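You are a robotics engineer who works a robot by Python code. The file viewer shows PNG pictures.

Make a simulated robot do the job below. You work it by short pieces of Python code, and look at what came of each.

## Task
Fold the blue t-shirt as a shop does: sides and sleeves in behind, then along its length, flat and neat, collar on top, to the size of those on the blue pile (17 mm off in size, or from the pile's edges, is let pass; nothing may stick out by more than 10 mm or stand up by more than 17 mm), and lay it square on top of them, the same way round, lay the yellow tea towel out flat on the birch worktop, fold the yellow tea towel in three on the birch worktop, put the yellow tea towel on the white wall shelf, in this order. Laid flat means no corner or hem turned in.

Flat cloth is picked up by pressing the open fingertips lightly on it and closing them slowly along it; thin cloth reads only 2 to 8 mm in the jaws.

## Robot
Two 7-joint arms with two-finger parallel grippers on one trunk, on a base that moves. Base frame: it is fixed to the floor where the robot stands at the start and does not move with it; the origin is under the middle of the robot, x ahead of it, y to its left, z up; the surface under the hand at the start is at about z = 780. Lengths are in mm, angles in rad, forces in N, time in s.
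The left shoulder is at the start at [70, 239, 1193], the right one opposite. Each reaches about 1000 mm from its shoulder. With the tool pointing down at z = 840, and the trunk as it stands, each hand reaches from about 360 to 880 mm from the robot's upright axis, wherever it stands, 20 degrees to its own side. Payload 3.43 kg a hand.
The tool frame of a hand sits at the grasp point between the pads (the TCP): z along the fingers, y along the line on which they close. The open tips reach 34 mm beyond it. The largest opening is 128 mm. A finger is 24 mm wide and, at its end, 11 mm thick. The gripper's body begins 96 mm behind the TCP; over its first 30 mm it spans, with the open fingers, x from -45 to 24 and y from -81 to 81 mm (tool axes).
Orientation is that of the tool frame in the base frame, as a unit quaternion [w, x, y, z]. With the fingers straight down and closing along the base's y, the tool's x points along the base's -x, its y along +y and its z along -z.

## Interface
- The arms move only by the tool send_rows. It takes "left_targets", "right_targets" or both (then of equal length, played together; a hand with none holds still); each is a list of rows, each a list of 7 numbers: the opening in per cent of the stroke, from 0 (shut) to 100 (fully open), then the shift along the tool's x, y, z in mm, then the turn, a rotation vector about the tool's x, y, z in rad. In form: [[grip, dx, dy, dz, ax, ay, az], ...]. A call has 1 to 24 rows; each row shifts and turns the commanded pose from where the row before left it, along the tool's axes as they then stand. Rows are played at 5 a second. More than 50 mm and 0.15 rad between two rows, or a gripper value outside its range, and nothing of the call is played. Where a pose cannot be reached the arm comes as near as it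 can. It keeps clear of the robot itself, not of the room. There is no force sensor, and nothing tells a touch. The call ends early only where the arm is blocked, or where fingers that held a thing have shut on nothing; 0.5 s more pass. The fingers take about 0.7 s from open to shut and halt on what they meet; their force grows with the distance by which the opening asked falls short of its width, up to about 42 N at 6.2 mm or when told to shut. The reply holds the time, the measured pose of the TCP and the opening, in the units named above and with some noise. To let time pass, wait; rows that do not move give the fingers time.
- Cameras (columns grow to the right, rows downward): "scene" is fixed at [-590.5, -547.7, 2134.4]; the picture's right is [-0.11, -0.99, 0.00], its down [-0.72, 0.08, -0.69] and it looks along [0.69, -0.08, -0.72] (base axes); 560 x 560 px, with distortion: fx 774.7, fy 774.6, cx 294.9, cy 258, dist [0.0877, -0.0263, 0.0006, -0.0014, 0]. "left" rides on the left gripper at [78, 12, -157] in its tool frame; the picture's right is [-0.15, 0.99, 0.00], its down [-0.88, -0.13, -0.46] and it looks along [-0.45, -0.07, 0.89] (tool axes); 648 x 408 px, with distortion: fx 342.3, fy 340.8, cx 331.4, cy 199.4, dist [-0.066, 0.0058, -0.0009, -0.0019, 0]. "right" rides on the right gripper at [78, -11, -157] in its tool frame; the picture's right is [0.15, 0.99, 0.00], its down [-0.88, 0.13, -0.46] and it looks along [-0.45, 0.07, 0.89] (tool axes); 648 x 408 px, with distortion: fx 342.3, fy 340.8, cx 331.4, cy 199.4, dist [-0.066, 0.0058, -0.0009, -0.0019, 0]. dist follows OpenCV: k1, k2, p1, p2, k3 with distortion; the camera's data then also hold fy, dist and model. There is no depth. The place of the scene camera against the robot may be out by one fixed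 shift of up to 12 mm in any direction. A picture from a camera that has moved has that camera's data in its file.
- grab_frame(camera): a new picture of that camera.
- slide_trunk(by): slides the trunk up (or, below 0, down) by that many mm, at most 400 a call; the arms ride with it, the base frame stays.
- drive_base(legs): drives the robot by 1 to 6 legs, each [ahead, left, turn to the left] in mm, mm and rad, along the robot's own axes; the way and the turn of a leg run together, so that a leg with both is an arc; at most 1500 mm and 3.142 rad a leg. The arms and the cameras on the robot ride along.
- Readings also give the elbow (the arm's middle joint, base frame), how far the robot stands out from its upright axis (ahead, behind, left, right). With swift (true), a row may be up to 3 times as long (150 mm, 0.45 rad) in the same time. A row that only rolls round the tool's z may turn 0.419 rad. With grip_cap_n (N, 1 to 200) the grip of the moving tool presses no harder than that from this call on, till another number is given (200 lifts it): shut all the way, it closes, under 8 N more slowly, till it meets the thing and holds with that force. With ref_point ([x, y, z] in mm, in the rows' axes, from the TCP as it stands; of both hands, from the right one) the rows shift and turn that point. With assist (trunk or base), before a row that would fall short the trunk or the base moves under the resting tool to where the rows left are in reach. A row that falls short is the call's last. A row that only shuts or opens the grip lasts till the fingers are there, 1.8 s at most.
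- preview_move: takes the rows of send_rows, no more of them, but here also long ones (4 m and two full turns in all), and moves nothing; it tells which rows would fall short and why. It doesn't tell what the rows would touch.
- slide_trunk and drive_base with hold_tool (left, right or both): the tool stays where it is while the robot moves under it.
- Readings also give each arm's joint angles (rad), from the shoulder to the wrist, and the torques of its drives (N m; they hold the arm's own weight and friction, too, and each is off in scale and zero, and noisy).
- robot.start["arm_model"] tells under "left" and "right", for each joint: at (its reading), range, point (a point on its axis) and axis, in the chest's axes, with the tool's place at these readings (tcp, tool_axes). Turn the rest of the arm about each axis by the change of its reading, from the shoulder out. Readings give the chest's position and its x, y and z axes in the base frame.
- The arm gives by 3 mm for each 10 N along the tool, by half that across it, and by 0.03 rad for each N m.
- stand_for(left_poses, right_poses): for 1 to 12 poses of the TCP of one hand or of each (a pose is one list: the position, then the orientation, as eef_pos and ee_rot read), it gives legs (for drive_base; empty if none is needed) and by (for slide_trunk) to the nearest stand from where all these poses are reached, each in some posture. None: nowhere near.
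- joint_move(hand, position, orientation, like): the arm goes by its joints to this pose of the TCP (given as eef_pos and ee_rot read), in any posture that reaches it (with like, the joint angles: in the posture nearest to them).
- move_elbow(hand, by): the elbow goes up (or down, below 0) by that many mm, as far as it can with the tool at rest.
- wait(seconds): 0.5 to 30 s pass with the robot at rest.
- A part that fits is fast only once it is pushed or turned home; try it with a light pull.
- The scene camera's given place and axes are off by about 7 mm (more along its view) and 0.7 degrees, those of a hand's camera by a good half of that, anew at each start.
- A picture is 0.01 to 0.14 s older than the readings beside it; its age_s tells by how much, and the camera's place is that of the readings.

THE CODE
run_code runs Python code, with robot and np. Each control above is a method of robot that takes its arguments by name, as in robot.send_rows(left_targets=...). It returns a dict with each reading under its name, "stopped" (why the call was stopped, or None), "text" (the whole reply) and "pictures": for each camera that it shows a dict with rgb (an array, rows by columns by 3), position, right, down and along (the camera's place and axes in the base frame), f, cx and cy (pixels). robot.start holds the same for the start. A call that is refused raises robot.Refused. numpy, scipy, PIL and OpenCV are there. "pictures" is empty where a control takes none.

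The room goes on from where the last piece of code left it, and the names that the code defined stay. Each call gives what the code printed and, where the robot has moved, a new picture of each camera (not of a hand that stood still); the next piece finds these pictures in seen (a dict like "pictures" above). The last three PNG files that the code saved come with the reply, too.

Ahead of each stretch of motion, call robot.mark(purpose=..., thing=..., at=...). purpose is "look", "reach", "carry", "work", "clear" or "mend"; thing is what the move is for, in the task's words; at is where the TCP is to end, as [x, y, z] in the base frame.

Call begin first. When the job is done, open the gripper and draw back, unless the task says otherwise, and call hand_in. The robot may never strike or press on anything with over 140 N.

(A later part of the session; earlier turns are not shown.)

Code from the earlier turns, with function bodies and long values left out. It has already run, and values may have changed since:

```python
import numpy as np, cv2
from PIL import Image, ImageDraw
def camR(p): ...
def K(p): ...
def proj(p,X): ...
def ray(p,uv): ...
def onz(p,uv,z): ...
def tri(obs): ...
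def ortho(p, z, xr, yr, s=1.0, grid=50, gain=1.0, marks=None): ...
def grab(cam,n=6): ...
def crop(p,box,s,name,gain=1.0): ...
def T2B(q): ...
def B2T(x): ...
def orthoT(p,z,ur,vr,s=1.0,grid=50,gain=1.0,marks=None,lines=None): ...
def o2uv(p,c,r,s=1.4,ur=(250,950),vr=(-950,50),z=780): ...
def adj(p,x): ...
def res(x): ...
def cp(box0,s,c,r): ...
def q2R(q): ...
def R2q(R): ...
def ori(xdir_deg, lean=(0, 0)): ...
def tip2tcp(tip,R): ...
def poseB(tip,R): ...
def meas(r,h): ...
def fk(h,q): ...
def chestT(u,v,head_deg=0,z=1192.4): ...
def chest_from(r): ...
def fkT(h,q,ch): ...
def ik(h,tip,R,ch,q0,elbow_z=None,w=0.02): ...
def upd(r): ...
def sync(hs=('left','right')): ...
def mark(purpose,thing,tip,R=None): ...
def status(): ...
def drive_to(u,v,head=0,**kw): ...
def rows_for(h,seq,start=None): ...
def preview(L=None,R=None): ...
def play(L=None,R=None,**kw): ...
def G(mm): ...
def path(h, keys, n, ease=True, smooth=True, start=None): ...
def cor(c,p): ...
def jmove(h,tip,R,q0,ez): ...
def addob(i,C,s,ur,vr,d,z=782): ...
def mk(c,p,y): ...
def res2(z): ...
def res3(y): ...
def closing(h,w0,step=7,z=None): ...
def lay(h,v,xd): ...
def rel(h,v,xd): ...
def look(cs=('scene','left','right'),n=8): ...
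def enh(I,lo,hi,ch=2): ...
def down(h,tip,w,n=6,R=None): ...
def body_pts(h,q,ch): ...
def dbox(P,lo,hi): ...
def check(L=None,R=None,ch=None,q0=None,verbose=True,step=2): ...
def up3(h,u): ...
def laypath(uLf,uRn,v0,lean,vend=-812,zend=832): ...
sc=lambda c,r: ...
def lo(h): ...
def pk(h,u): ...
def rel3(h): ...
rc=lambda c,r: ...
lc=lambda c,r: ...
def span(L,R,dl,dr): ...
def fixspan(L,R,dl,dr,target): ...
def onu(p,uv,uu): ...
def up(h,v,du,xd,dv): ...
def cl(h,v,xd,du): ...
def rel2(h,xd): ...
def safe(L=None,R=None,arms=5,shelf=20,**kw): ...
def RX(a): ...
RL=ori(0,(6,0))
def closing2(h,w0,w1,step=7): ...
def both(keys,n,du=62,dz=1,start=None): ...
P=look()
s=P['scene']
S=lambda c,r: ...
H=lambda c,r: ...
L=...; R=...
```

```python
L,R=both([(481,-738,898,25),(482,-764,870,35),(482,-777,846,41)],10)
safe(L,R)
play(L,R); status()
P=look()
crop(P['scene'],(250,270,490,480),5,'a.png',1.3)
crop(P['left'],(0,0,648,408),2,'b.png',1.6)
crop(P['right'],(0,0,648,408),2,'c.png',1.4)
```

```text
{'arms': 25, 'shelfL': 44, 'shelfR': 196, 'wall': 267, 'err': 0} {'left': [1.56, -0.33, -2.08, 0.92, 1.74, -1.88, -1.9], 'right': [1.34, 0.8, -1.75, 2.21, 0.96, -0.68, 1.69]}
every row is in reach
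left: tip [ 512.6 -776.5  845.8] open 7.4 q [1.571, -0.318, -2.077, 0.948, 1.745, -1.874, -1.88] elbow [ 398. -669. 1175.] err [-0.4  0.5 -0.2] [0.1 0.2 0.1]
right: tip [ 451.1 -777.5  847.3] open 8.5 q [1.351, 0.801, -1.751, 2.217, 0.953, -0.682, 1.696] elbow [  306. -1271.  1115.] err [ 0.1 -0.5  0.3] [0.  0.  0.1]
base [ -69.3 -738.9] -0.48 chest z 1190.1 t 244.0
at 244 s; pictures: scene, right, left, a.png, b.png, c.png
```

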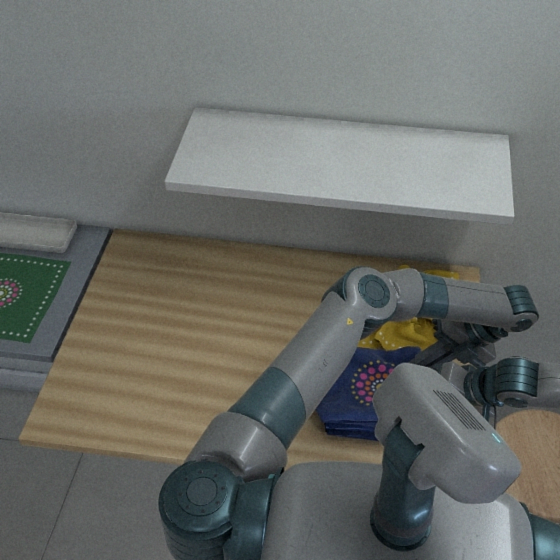

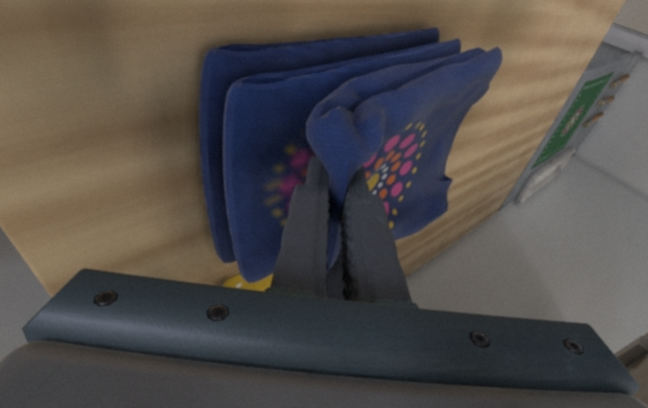

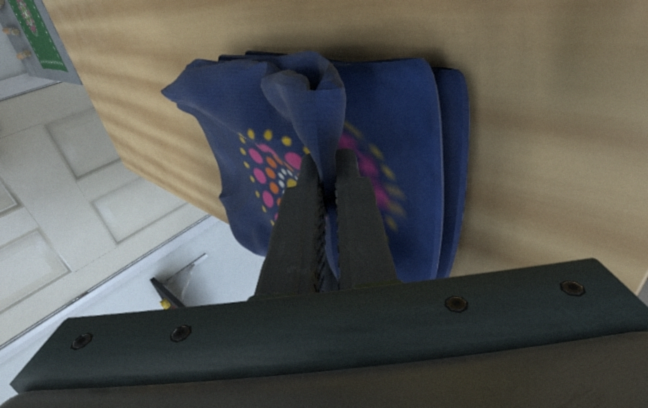

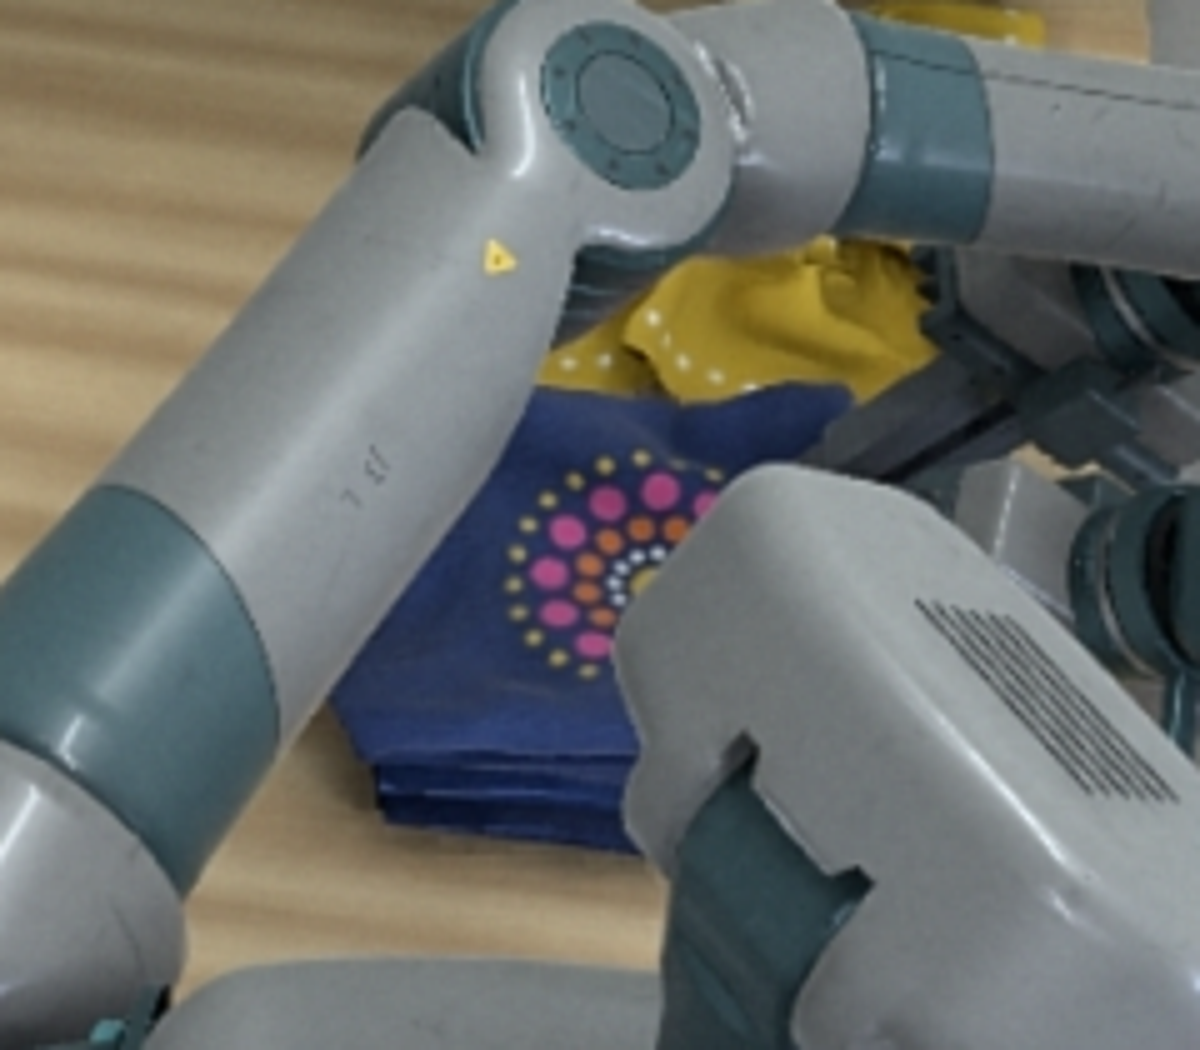

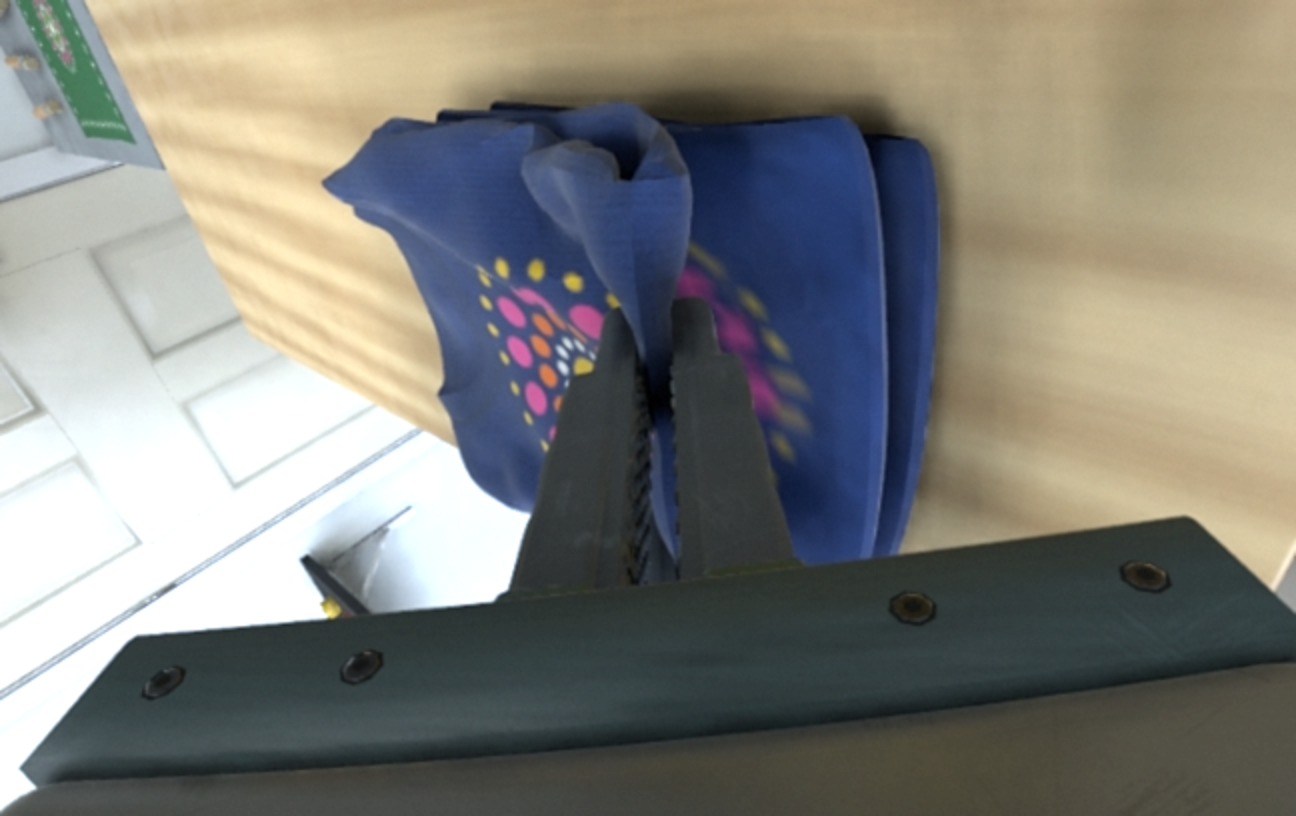

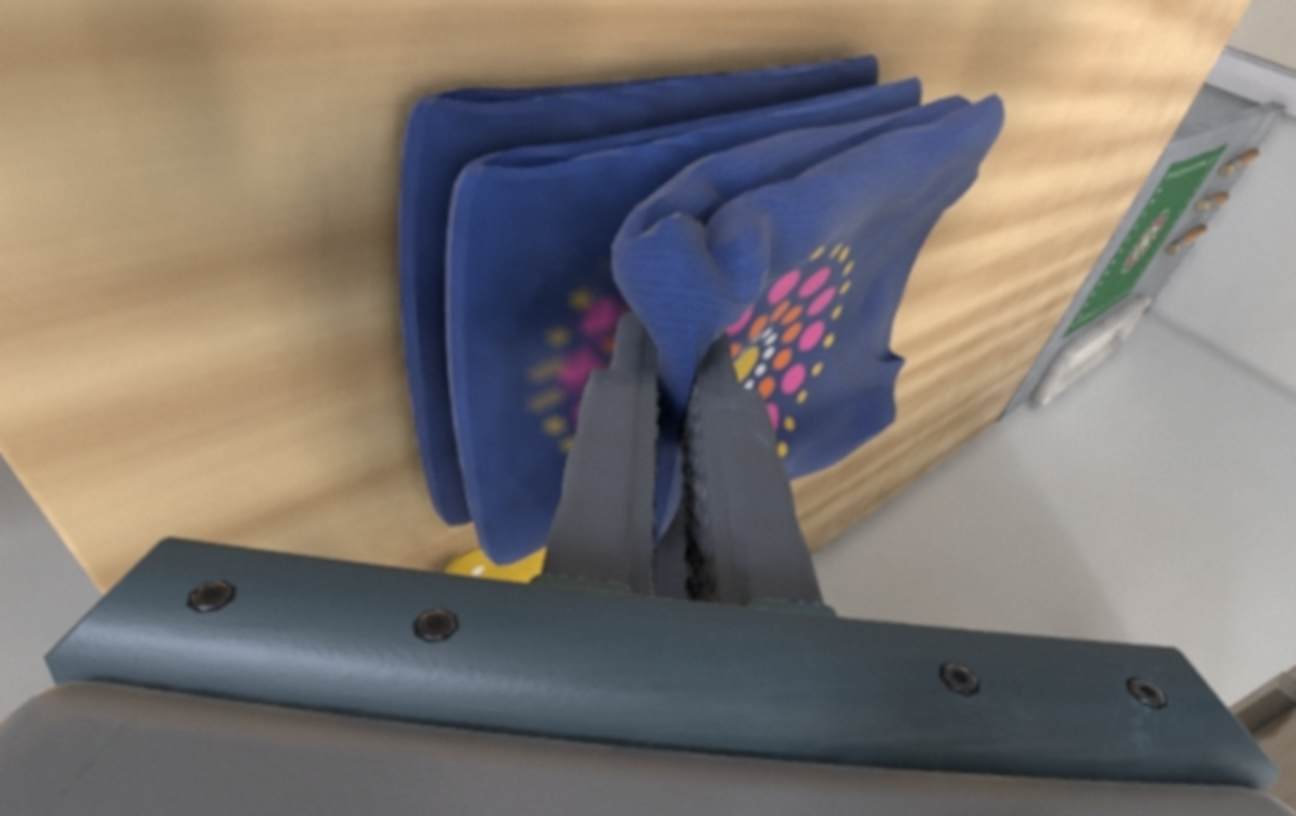

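```python
s=P['scene']; S=lambda c,r:(250+c/5,270+r/5)
for nm,o in [('far sh',[(P['left'],H(323,184)),(P['right'],H(894,420))]),('far tip',[(P['left'],H(355,212)),(P['right'],H(904,358))]),('near tip',[(P['left'],H(439,394)),(P['right'],H(976,180))]),('near sh',[(s,S(360,760)),(P['right'],H(1000,97))]),('centre',[(P['left'],H(584,368)),(P['right'],H(746,363))])]:
    X,e=tri(o); print(nm,B2T(X).round(1),e)
for nm,c,uv in [('hem near','right',(968,98)),('pile2 near','right',(919,79)),('pile1 near','right',(876,56)),('hem far','left',(385,120)),('p2 far','left',(440,111)),('p1 far','left',(492,103))]:
    print(nm,[B2T(onz(P[c],H(*uv),z)).round().tolist() for z in (790,800,810,820,830)])
```

```text
far sh [ 552.3 -610.6  857.6] [0.1, 0.1]
far tip [ 531.7 -588.5  839.3] [0.5, 0.5]
near tip [ 428.9 -593.4  835.7] [0.3, 0.3]
near sh [ 384.5 -623.1  842.2] [2.7, 2.7]
centre [ 482.6 -724.3  836.5] [0.1, 0.1]
hem near [[413.0, -536.0, 790.0], [408.0, -557.0, 800.0], [403.0, -578.0, 810.0], [398.0, -599.0, 820.0], [392.0, -620.0, 830.0]]
pile2 near [[400.0, -591.0, 790.0], [396.0, -608.0, 800.0], [391.0, -626.0, 810.0], [387.0, -644.0, 820.0], [382.0, -662.0, 830.0]]
pile1 near [[389.0, -631.0, 790.0], [385.0, -646.0, 800.0], [381.0, -662.0, 810.0], [377.0, -677.0, 820.0], [373.0, -692.0, 830.0]]
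hem far [[560.0, -549.0, 790.0], [563.0, -569.0, 800.0], [565.0, -588.0, 810.0], [568.0, -607.0, 820.0], [571.0, -626.0, 830.0]]
p2 far [[564.0, -604.0, 790.0], [567.0, -620.0, 800.0], [569.0, -636.0, 810.0], [572.0, -652.0, 820.0], [574.0, -669.0, 830.0]]
p1 far [[568.0, -645.0, 790.0], [570.0, -659.0, 800.0], [572.0, -673.0, 810.0], [575.0, -687.0, 820.0], [577.0, -701.0, 830.0]]
at 244 s; pictures: none, as the robot has not moved
```

```python
a=41
yv=np.array([np.cos(np.radians(a)),np.sin(np.radians(a))])  # (v,z) toward upper finger
L1,R1=both([(483,-792,838,a)],3)
w=44; o=yv*(w-8)/2
st=(L1[-1],R1[-1])
L2,R2=both([(483,-792+o[0]*.8,838+o[1],a,G(w))],3,start=st)
st=(L2[-1],R2[-1])
L3,R3=both([(483,-815,872,36,G(w)),(483,-835,905,28,G(w)),(483,-815,945,18,G(w))],9,start=st)
L,R=L1+[L1[-1]]+L2+L3,R1+[R1[-1]]+R2+R3
safe(L,R)
```

```text
{'arms': 25, 'shelfL': 25, 'shelfR': 206, 'wall': 266, 'err': 0} {'left': [1.74, -0.11, -1.82, 1.21, 1.84, -1.71, -1.84], 'right': [1.74, 0.67, -1.77, 2.26, 1.33, -1.12, 1.69]}
every row is in reach
at 244 s; pictures: scene
```

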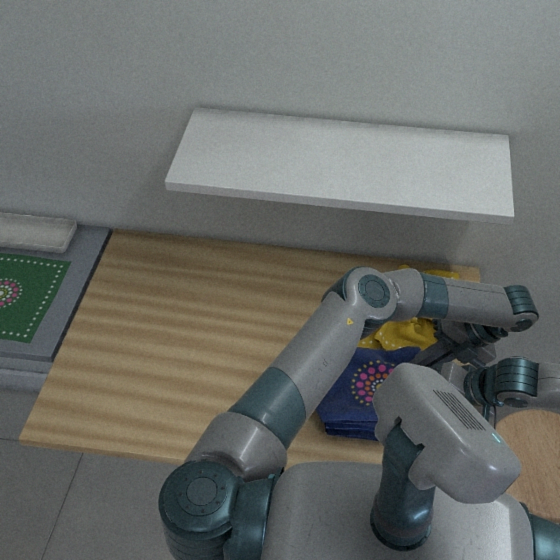

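```python
mark('carry','blue t-shirt',L1[-1][0],L1[-1][1])
play(L1,R1)
mark('clear','blue t-shirt',L3[-1][0],L3[-1][1])
play(L2+L3,R2+R3); status()
P=look()
crop(P['scene'],(250,270,490,480),5,'a.png',1.3)
crop(P['left'],(0,0,648,408),2,'b.png',1.6)
crop(P['right'],(0,0,648,408),2,'c.png',1.4)
```

```text
left: tip [ 513.4 -814.9  945.3] open 44.5 q [1.744, -0.105, -1.815, 1.236, 1.84, -1.714, -1.819] elbow [ 419. -584. 1258.] err [-0.6  0.1  0.3] [ 0.1 -0.  -0. ]
right: tip [ 451.6 -814.8  946. ] open 44.5 q [1.733, 0.672, -1.758, 2.272, 1.316, -1.127, 1.703] elbow [  346. -1227.  1244.] err [-0.4  0.2 -0. ] [0.1 0.1 0.1]
base [ -69.3 -738.9] -0.48 chest z 1192.8 t 249.2
at 249 s; pictures: scene, right, left, a.png, b.png, c.png
```

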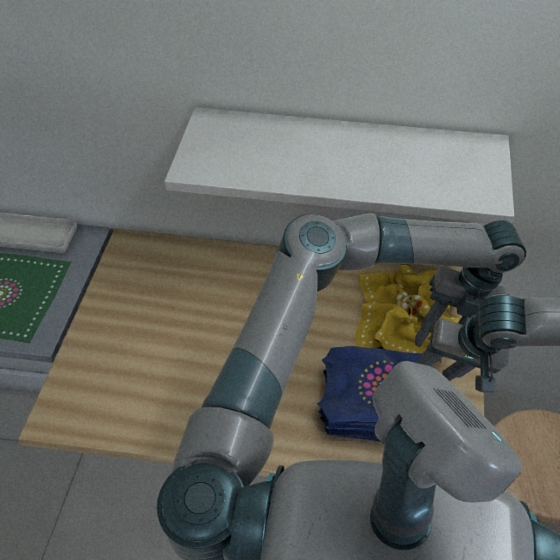

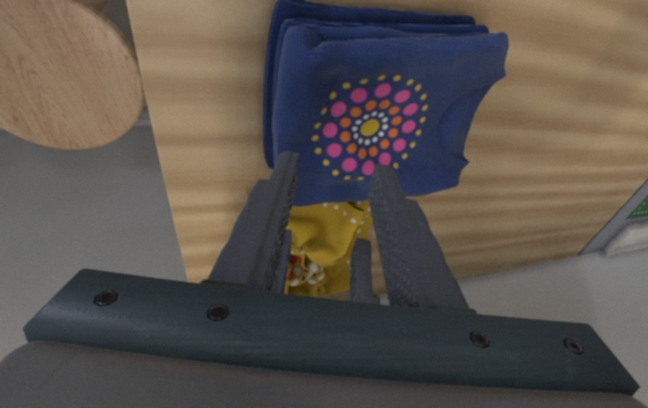

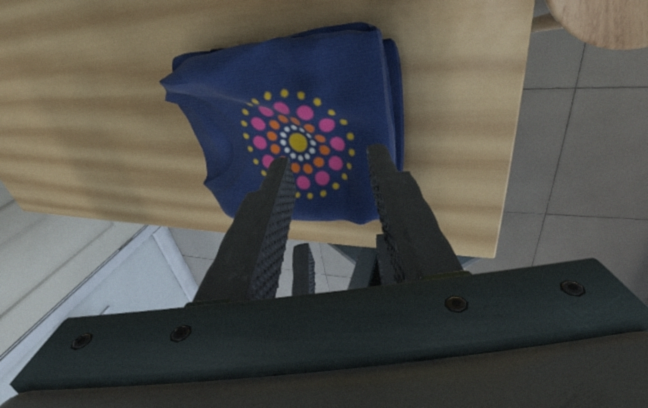

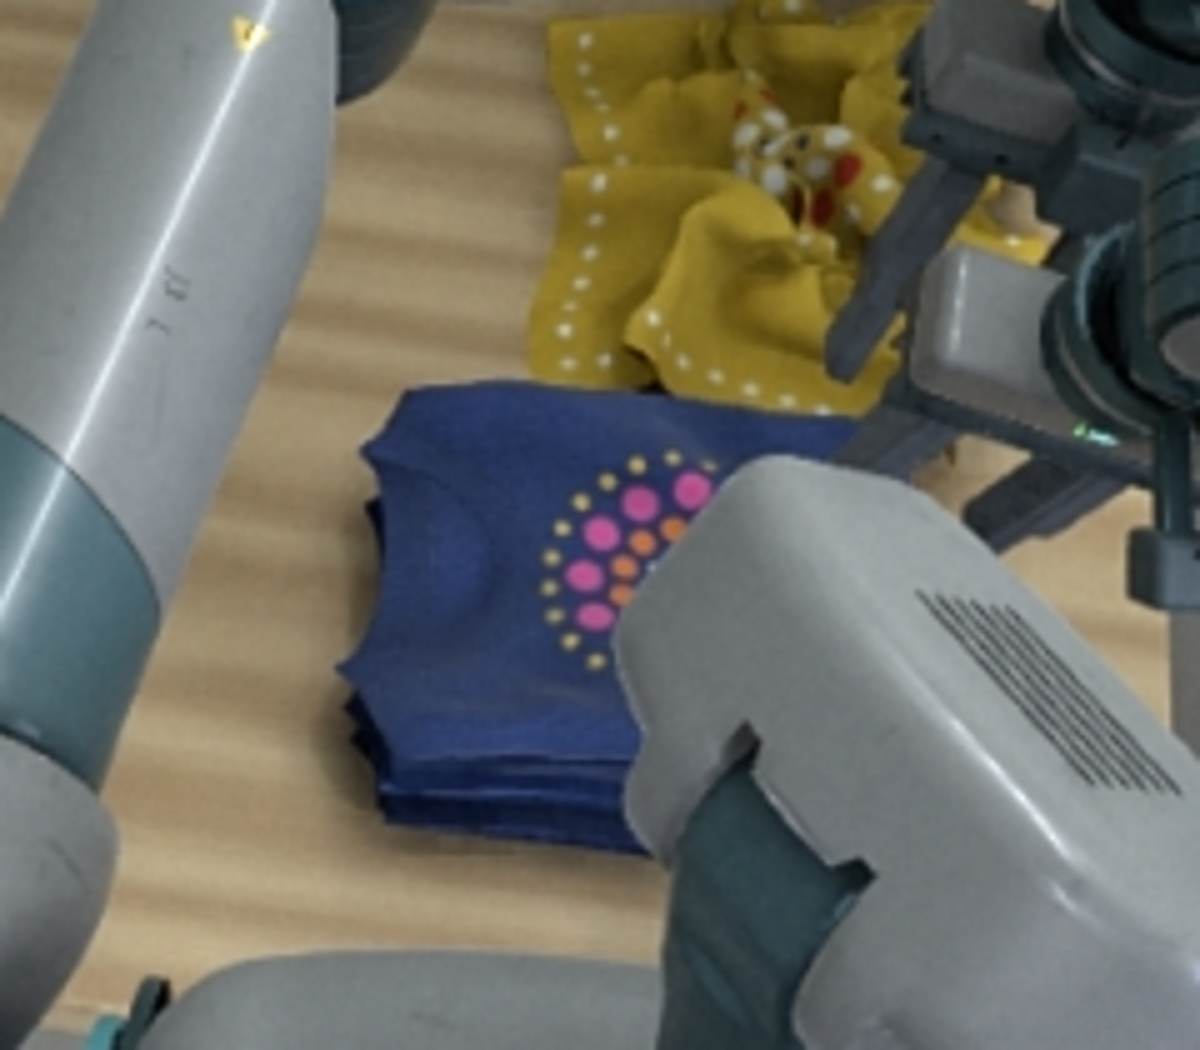

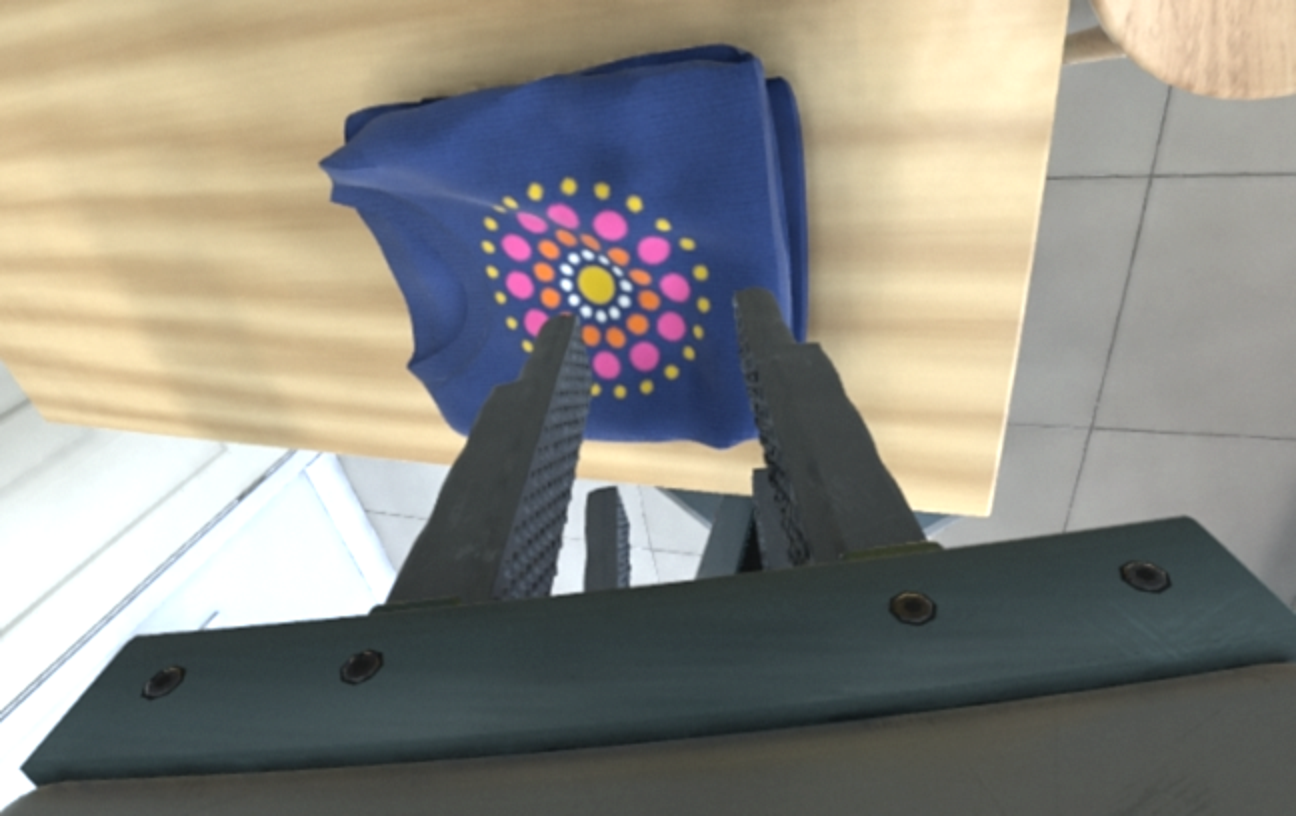

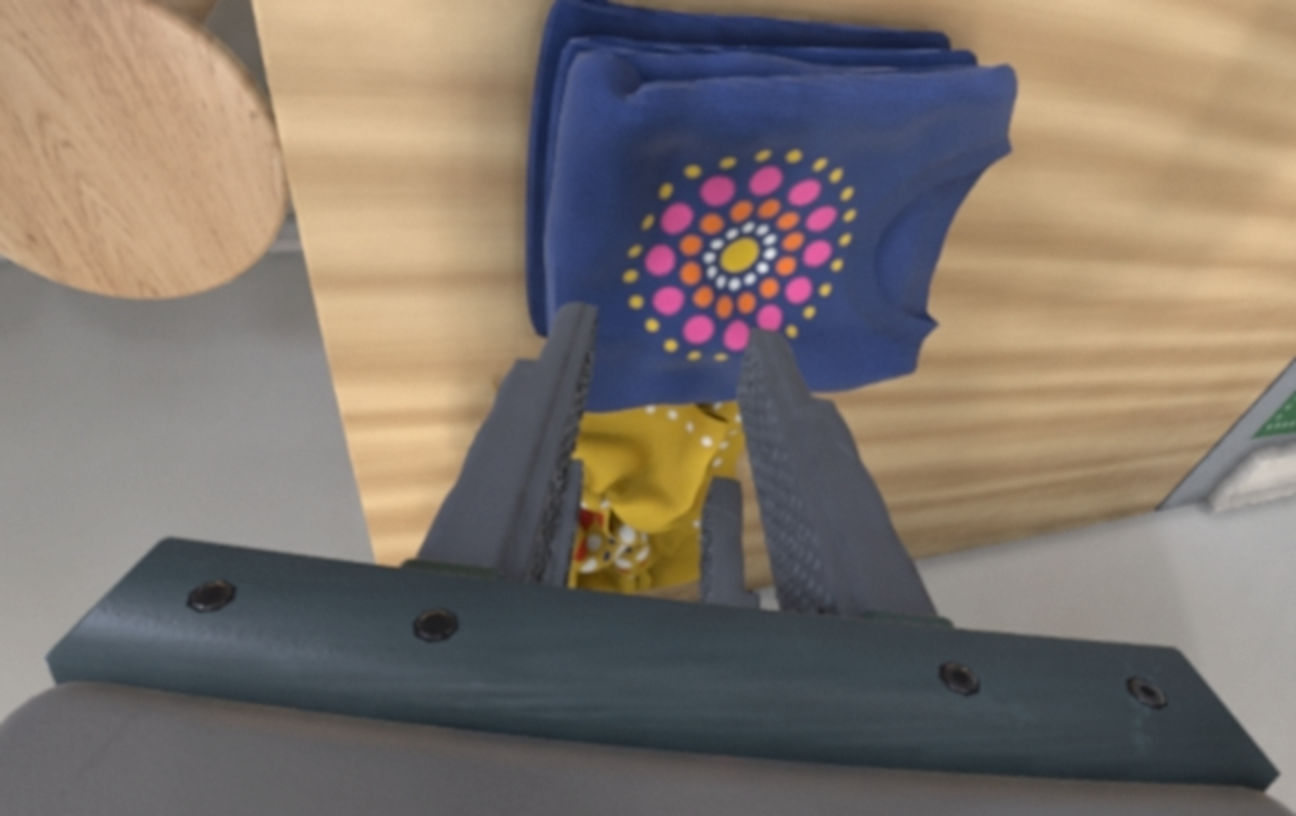

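```python
P=look(n=16); s=P['scene']
for nm,o in [('far sh',[(P['left'],H(319,164)),(P['right'],H(916,372)),(s,S(408,392))]),('far tip',[(P['left'],H(331,201)),(P['right'],H(938,324)),(s,S(361,452))]),('near tip',[(P['left'],H(408,367)),(P['right'],H(1011,151)),(s,S(337,668))]),('near sh',[(s,S(394,760)),(P['right'],H(1012,66))]),('centre',[(P['left'],H(596,285)),(P['right'],H(740,255))])]:
    X,e=tri(o); print(nm,B2T(X).round(1),e)
ims=[orthoT(P[c],838,(360,600),(-860,-580),3,20,g) for c,g in(('left',2.2),('right',1.8),('scene',1.9))]
W=Image.new('RGB',(840*2,720*2)); W.paste(ims[0],(0,0)); W.paste(ims[1],(840,0)); W.paste(ims[2],(0,720)); W.save('a.png')
crop(P['left'],(140,0,420,240),4.5,'b.png',2.4)
crop(P['right'],(250,0,530,220),4.5,'c.png',1.9)
```

```text
far sh [ 552.3 -622.2  854.1] [1.0, 1.2, 1.9]
far tip [ 530.2 -605.8  838.7] [1.1, 0.5, 1.5]
near tip [ 426.9 -608.3  834.5] [0.8, 0.4, 1.0]
near sh [ 385.3 -635.7  840.3] [0.9, 0.9]
centre [ 481.7 -743.8  838.9] [0.0, 0.0]
at 249 s; pictures: a.png, b.png, c.png
```

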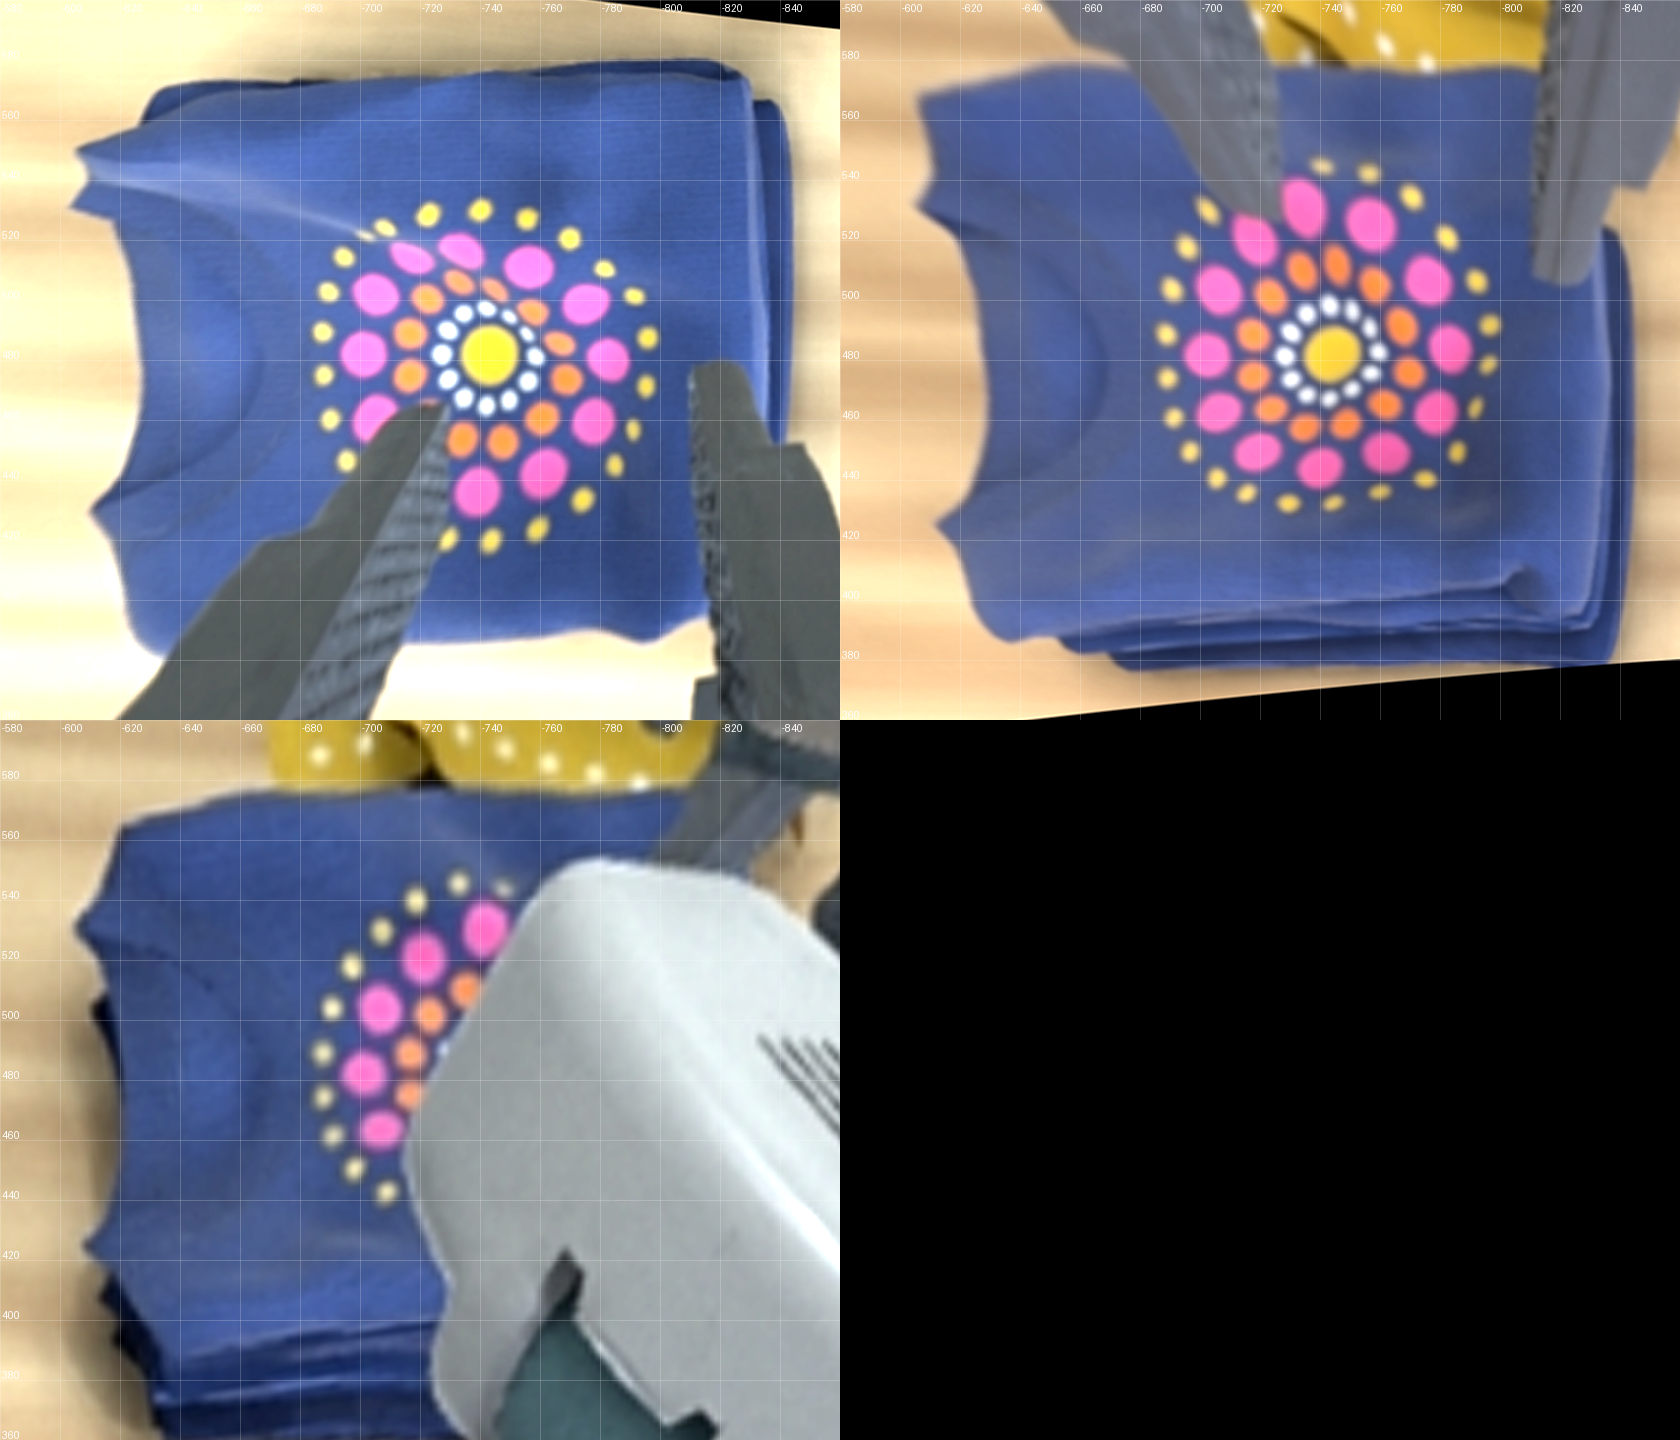

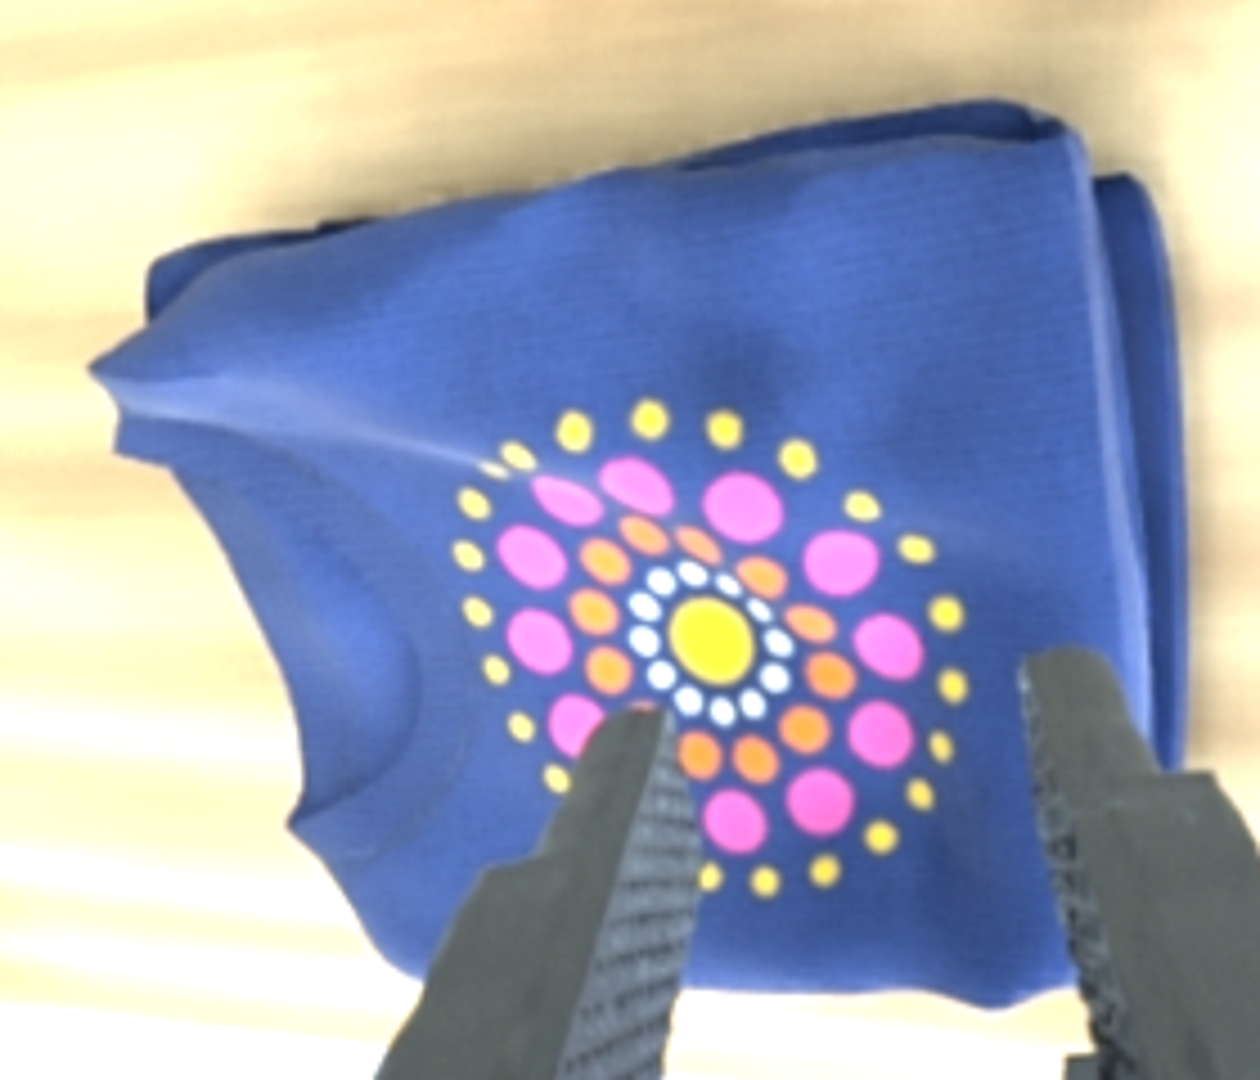

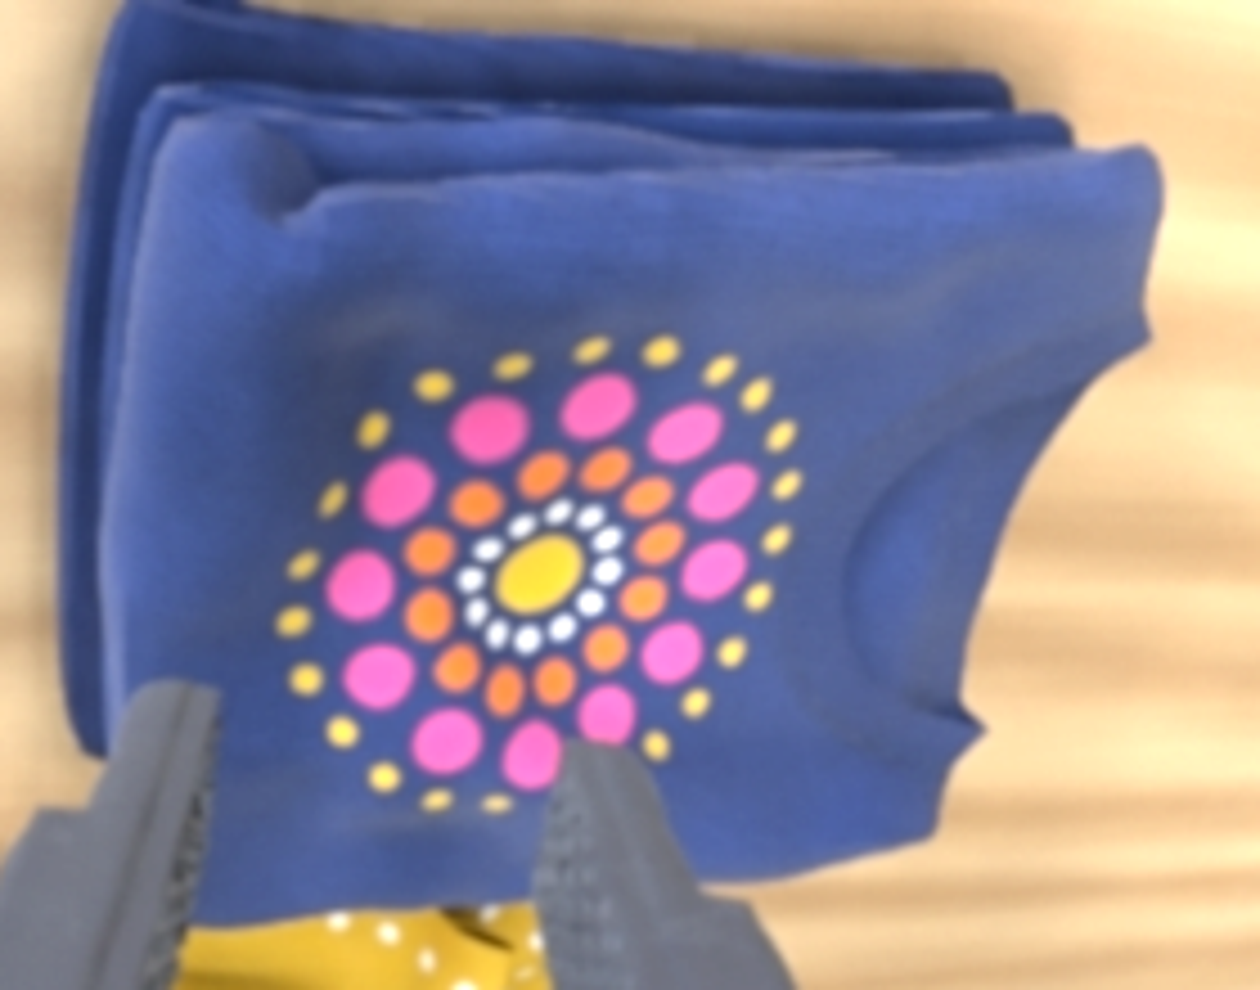

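```python
from scipy import ndimage as ndi
def dots(p,box,thr=0.0):
    im=p['rgb'].astype(float); x0,y0,x1,y1=box
    m=(im[...,0]-0.62*im[...,2])
    m=cv2.resize(m[y0:y1,x0:x1],None,fx=4,fy=4,interpolation=cv2.INTER_CUBIC)
    lab,n=ndi.label(m>thr); out=[]
    for i in range(1,n+1):
        a=(lab==i).sum()
        if 30<a<5000:
            r,c=ndi.center_of_mass(m-thr,lab,i); out.append((x0+(c+.5)/4-.5,y0+(r+.5)/4-.5,a/16))
    return np.array(out)
def stereo(pa,A,pb,B,zr=(825,875),tol=1.2):
    res=[]
    for a in A:
        best=[]
        for b in B:
            X,e=tri([(pa,a[:2]),(pb,b[:2])]); X=B2T(X)
            ra=np.linalg.norm(T2B(X)-pa['position']); rb=np.linalg.norm(T2B(X)-pb['position'])
            rat=(a[2]*ra**2)/(b[2]*rb**2)
            if zr[0]<X[2]<zr[1] and e[0]<tol and .35<rat<2.8: best.append((round(float(e[0]),1),X.round().astype(int).tolist()))
        if best: res.append(sorted(best))
    return res
A=dots(P['left'],(235,85,360,202),28); B=dots(P['right'],(308,70,432,184),32)
print(len(A),len(B))
for r_ in stereo(P['left'],A,P['right'],B,tol=.7): print(r_)
```

```text
57 57
[(0.4, [534, -747, 851])]
[(0.4, [531, -762, 851])]
[(0.4, [525, -775, 850])]
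[(0.5, [518, -743, 854])]
[(0.4, [516, -762, 850])]
[(0.5, [516, -721, 844])]
[(0.5, [516, -697, 841])]
[(0.4, [514, -785, 847])]
[(0.5, [503, -707, 839])]
[(0.4, [502, -778, 845])]
[(0.4, [503, -793, 843])]
[(0.4, [501, -723, 839])]
[(0.5, [503, -691, 839])]
[(0.1, [506, -768, 862]), (0.3, [500, -762, 846]), (0.3, [511, -774, 875])]
[(0.5, [498, -743, 839])]
[(0.5, [496, -735, 838])]
[(0.4, [495, -751, 840])]
[(0.4, [489, -717, 838])]
[(0.4, [482, -744, 838])]
[(0.0, [484, -793, 829]), (0.4, [489, -797, 842])]
[(0.5, [489, -688, 837])]
[(0.4, [490, -729, 837]), (0.5, [486, -724, 830])]
[(0.5, [490, -757, 840]), (0.6, [483, -750, 825])]
[(0.3, [488, -769, 843])]
[(0.5, [482, -701, 837])]
[(0.3, [482, -784, 841])]
[(0.5, [482, -727, 837])]
[(0.4, [482, -760, 839])]
[(0.6, [481, -724, 850])]
[(0.4, [475, -770, 840]), (0.6, [481, -774, 853])]
[(0.5, [475, -688, 837]), (0.5, [481, -697, 850])]
[(0.4, [477, -733, 845]), (0.5, [474, -730, 838]), (0.5, [481, -737, 852])]
[(0.3, [481, -763, 853]), (0.4, [474, -758, 841])]
[(0.4, [475, -798, 845]), (0.6, [480, -802, 856])]
[(0.4, [468, -736, 839]), (0.6, [480, -748, 862])]
[(0.4, [469, -752, 841])]
[(0.5, [471, -715, 855])]
[(0.4, [466, -744, 840]), (0.6, [480, -757, 866])]
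[(0.4, [461, -779, 840])]
[(0.5, [463, -763, 842]), (0.6, [455, -756, 827])]
[(0.2, [467, -698, 850]), (0.2, [473, -706, 862]), (0.5, [461, -691, 838]), (0.6, [480, -715, 873])]
[(0.4, [456, -736, 842])]
[(0.4, [461, -793, 844])]
[(0.5, [456, -751, 843])]
[(0.4, [448, -698, 841])]
[(0.3, [455, -770, 858]), (0.4, [446, -764, 844])]
[(0.4, [447, -787, 842])]
[(0.4, [441, -743, 845])]
[(0.4, [438, -777, 844])]
[(0.4, [431, -765, 849])]
[(0.2, [428, -735, 849])]
[(0.4, [428, -750, 849])]
at 249 s; pictures: none, as the robot has not moved
```

```python
print(B2T(tri([(P['left'],H(720,447)),(P['right'],H(627,96))])[0]))
RLv=ori(0,(0,0)); RRv=ori(180,(-3,0))
tl=np.array([523,-742,820.]); tr=np.array([413,-779,820.])
def pat(h,t,R,w,n=7,up=50,hold=3):
    s=path(h,[(t+[0,0,up+8],R,G(w)),(t+[0,0,30],R,G(w))],n)
    s+=[(t+[0,0,z],R,G(w)) for z in (18,8,2,0)]+[(t+[0,0,.06*(i%2)],R,G(w)) for i in range(hold)]
    return s
L=pat('left',tl,RLv,34); R=pat('right',tr,RRv,34)
safe(L,R)
mark('work','blue t-shirt',tl,RLv)
play(L,R); status()
P=look(n=4)
crop(P['left'],(0,0,648,408),2,'b.png',1.8)
crop(P['right'],(0,0,648,408),2,'c.png',1.6)
```

```text
[ 404.36 -806.97  858.56]
{'arms': 26, 'shelfL': 25, 'shelfR': 181, 'wall': 267, 'err': 0} {'left': [1.57, 0.25, -1.84, 1.61, 1.55, -1.3, -1.77], 'right': [1.61, 0.34, -1.92, 2.04, 1.39, -1.27, 1.73]}
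every row is in reach
left: tip [ 522.5 -740.4  830.7] open 33.9 q [1.602, 0.257, -1.859, 1.628, 1.578, -1.288, -1.766] elbow [ 425. -429. 1195.] err [-0.5  1.6 10.7] [ 0.  -0.3 -0.1]
right: tip [ 413.4 -776.7  828.8] open 33.6 q [1.632, 0.33, -1.911, 2.054, 1.405, -1.272, 1.737] elbow [  411. -1097.  1205.] err [0.4 2.3 8.8] [-0.2 -0.6  0.1]
base [ -69.3 -738.9] -0.48 chest z 1190.5 t 252.0
at 252 s; pictures: scene, right, left, b.png, c.png
```

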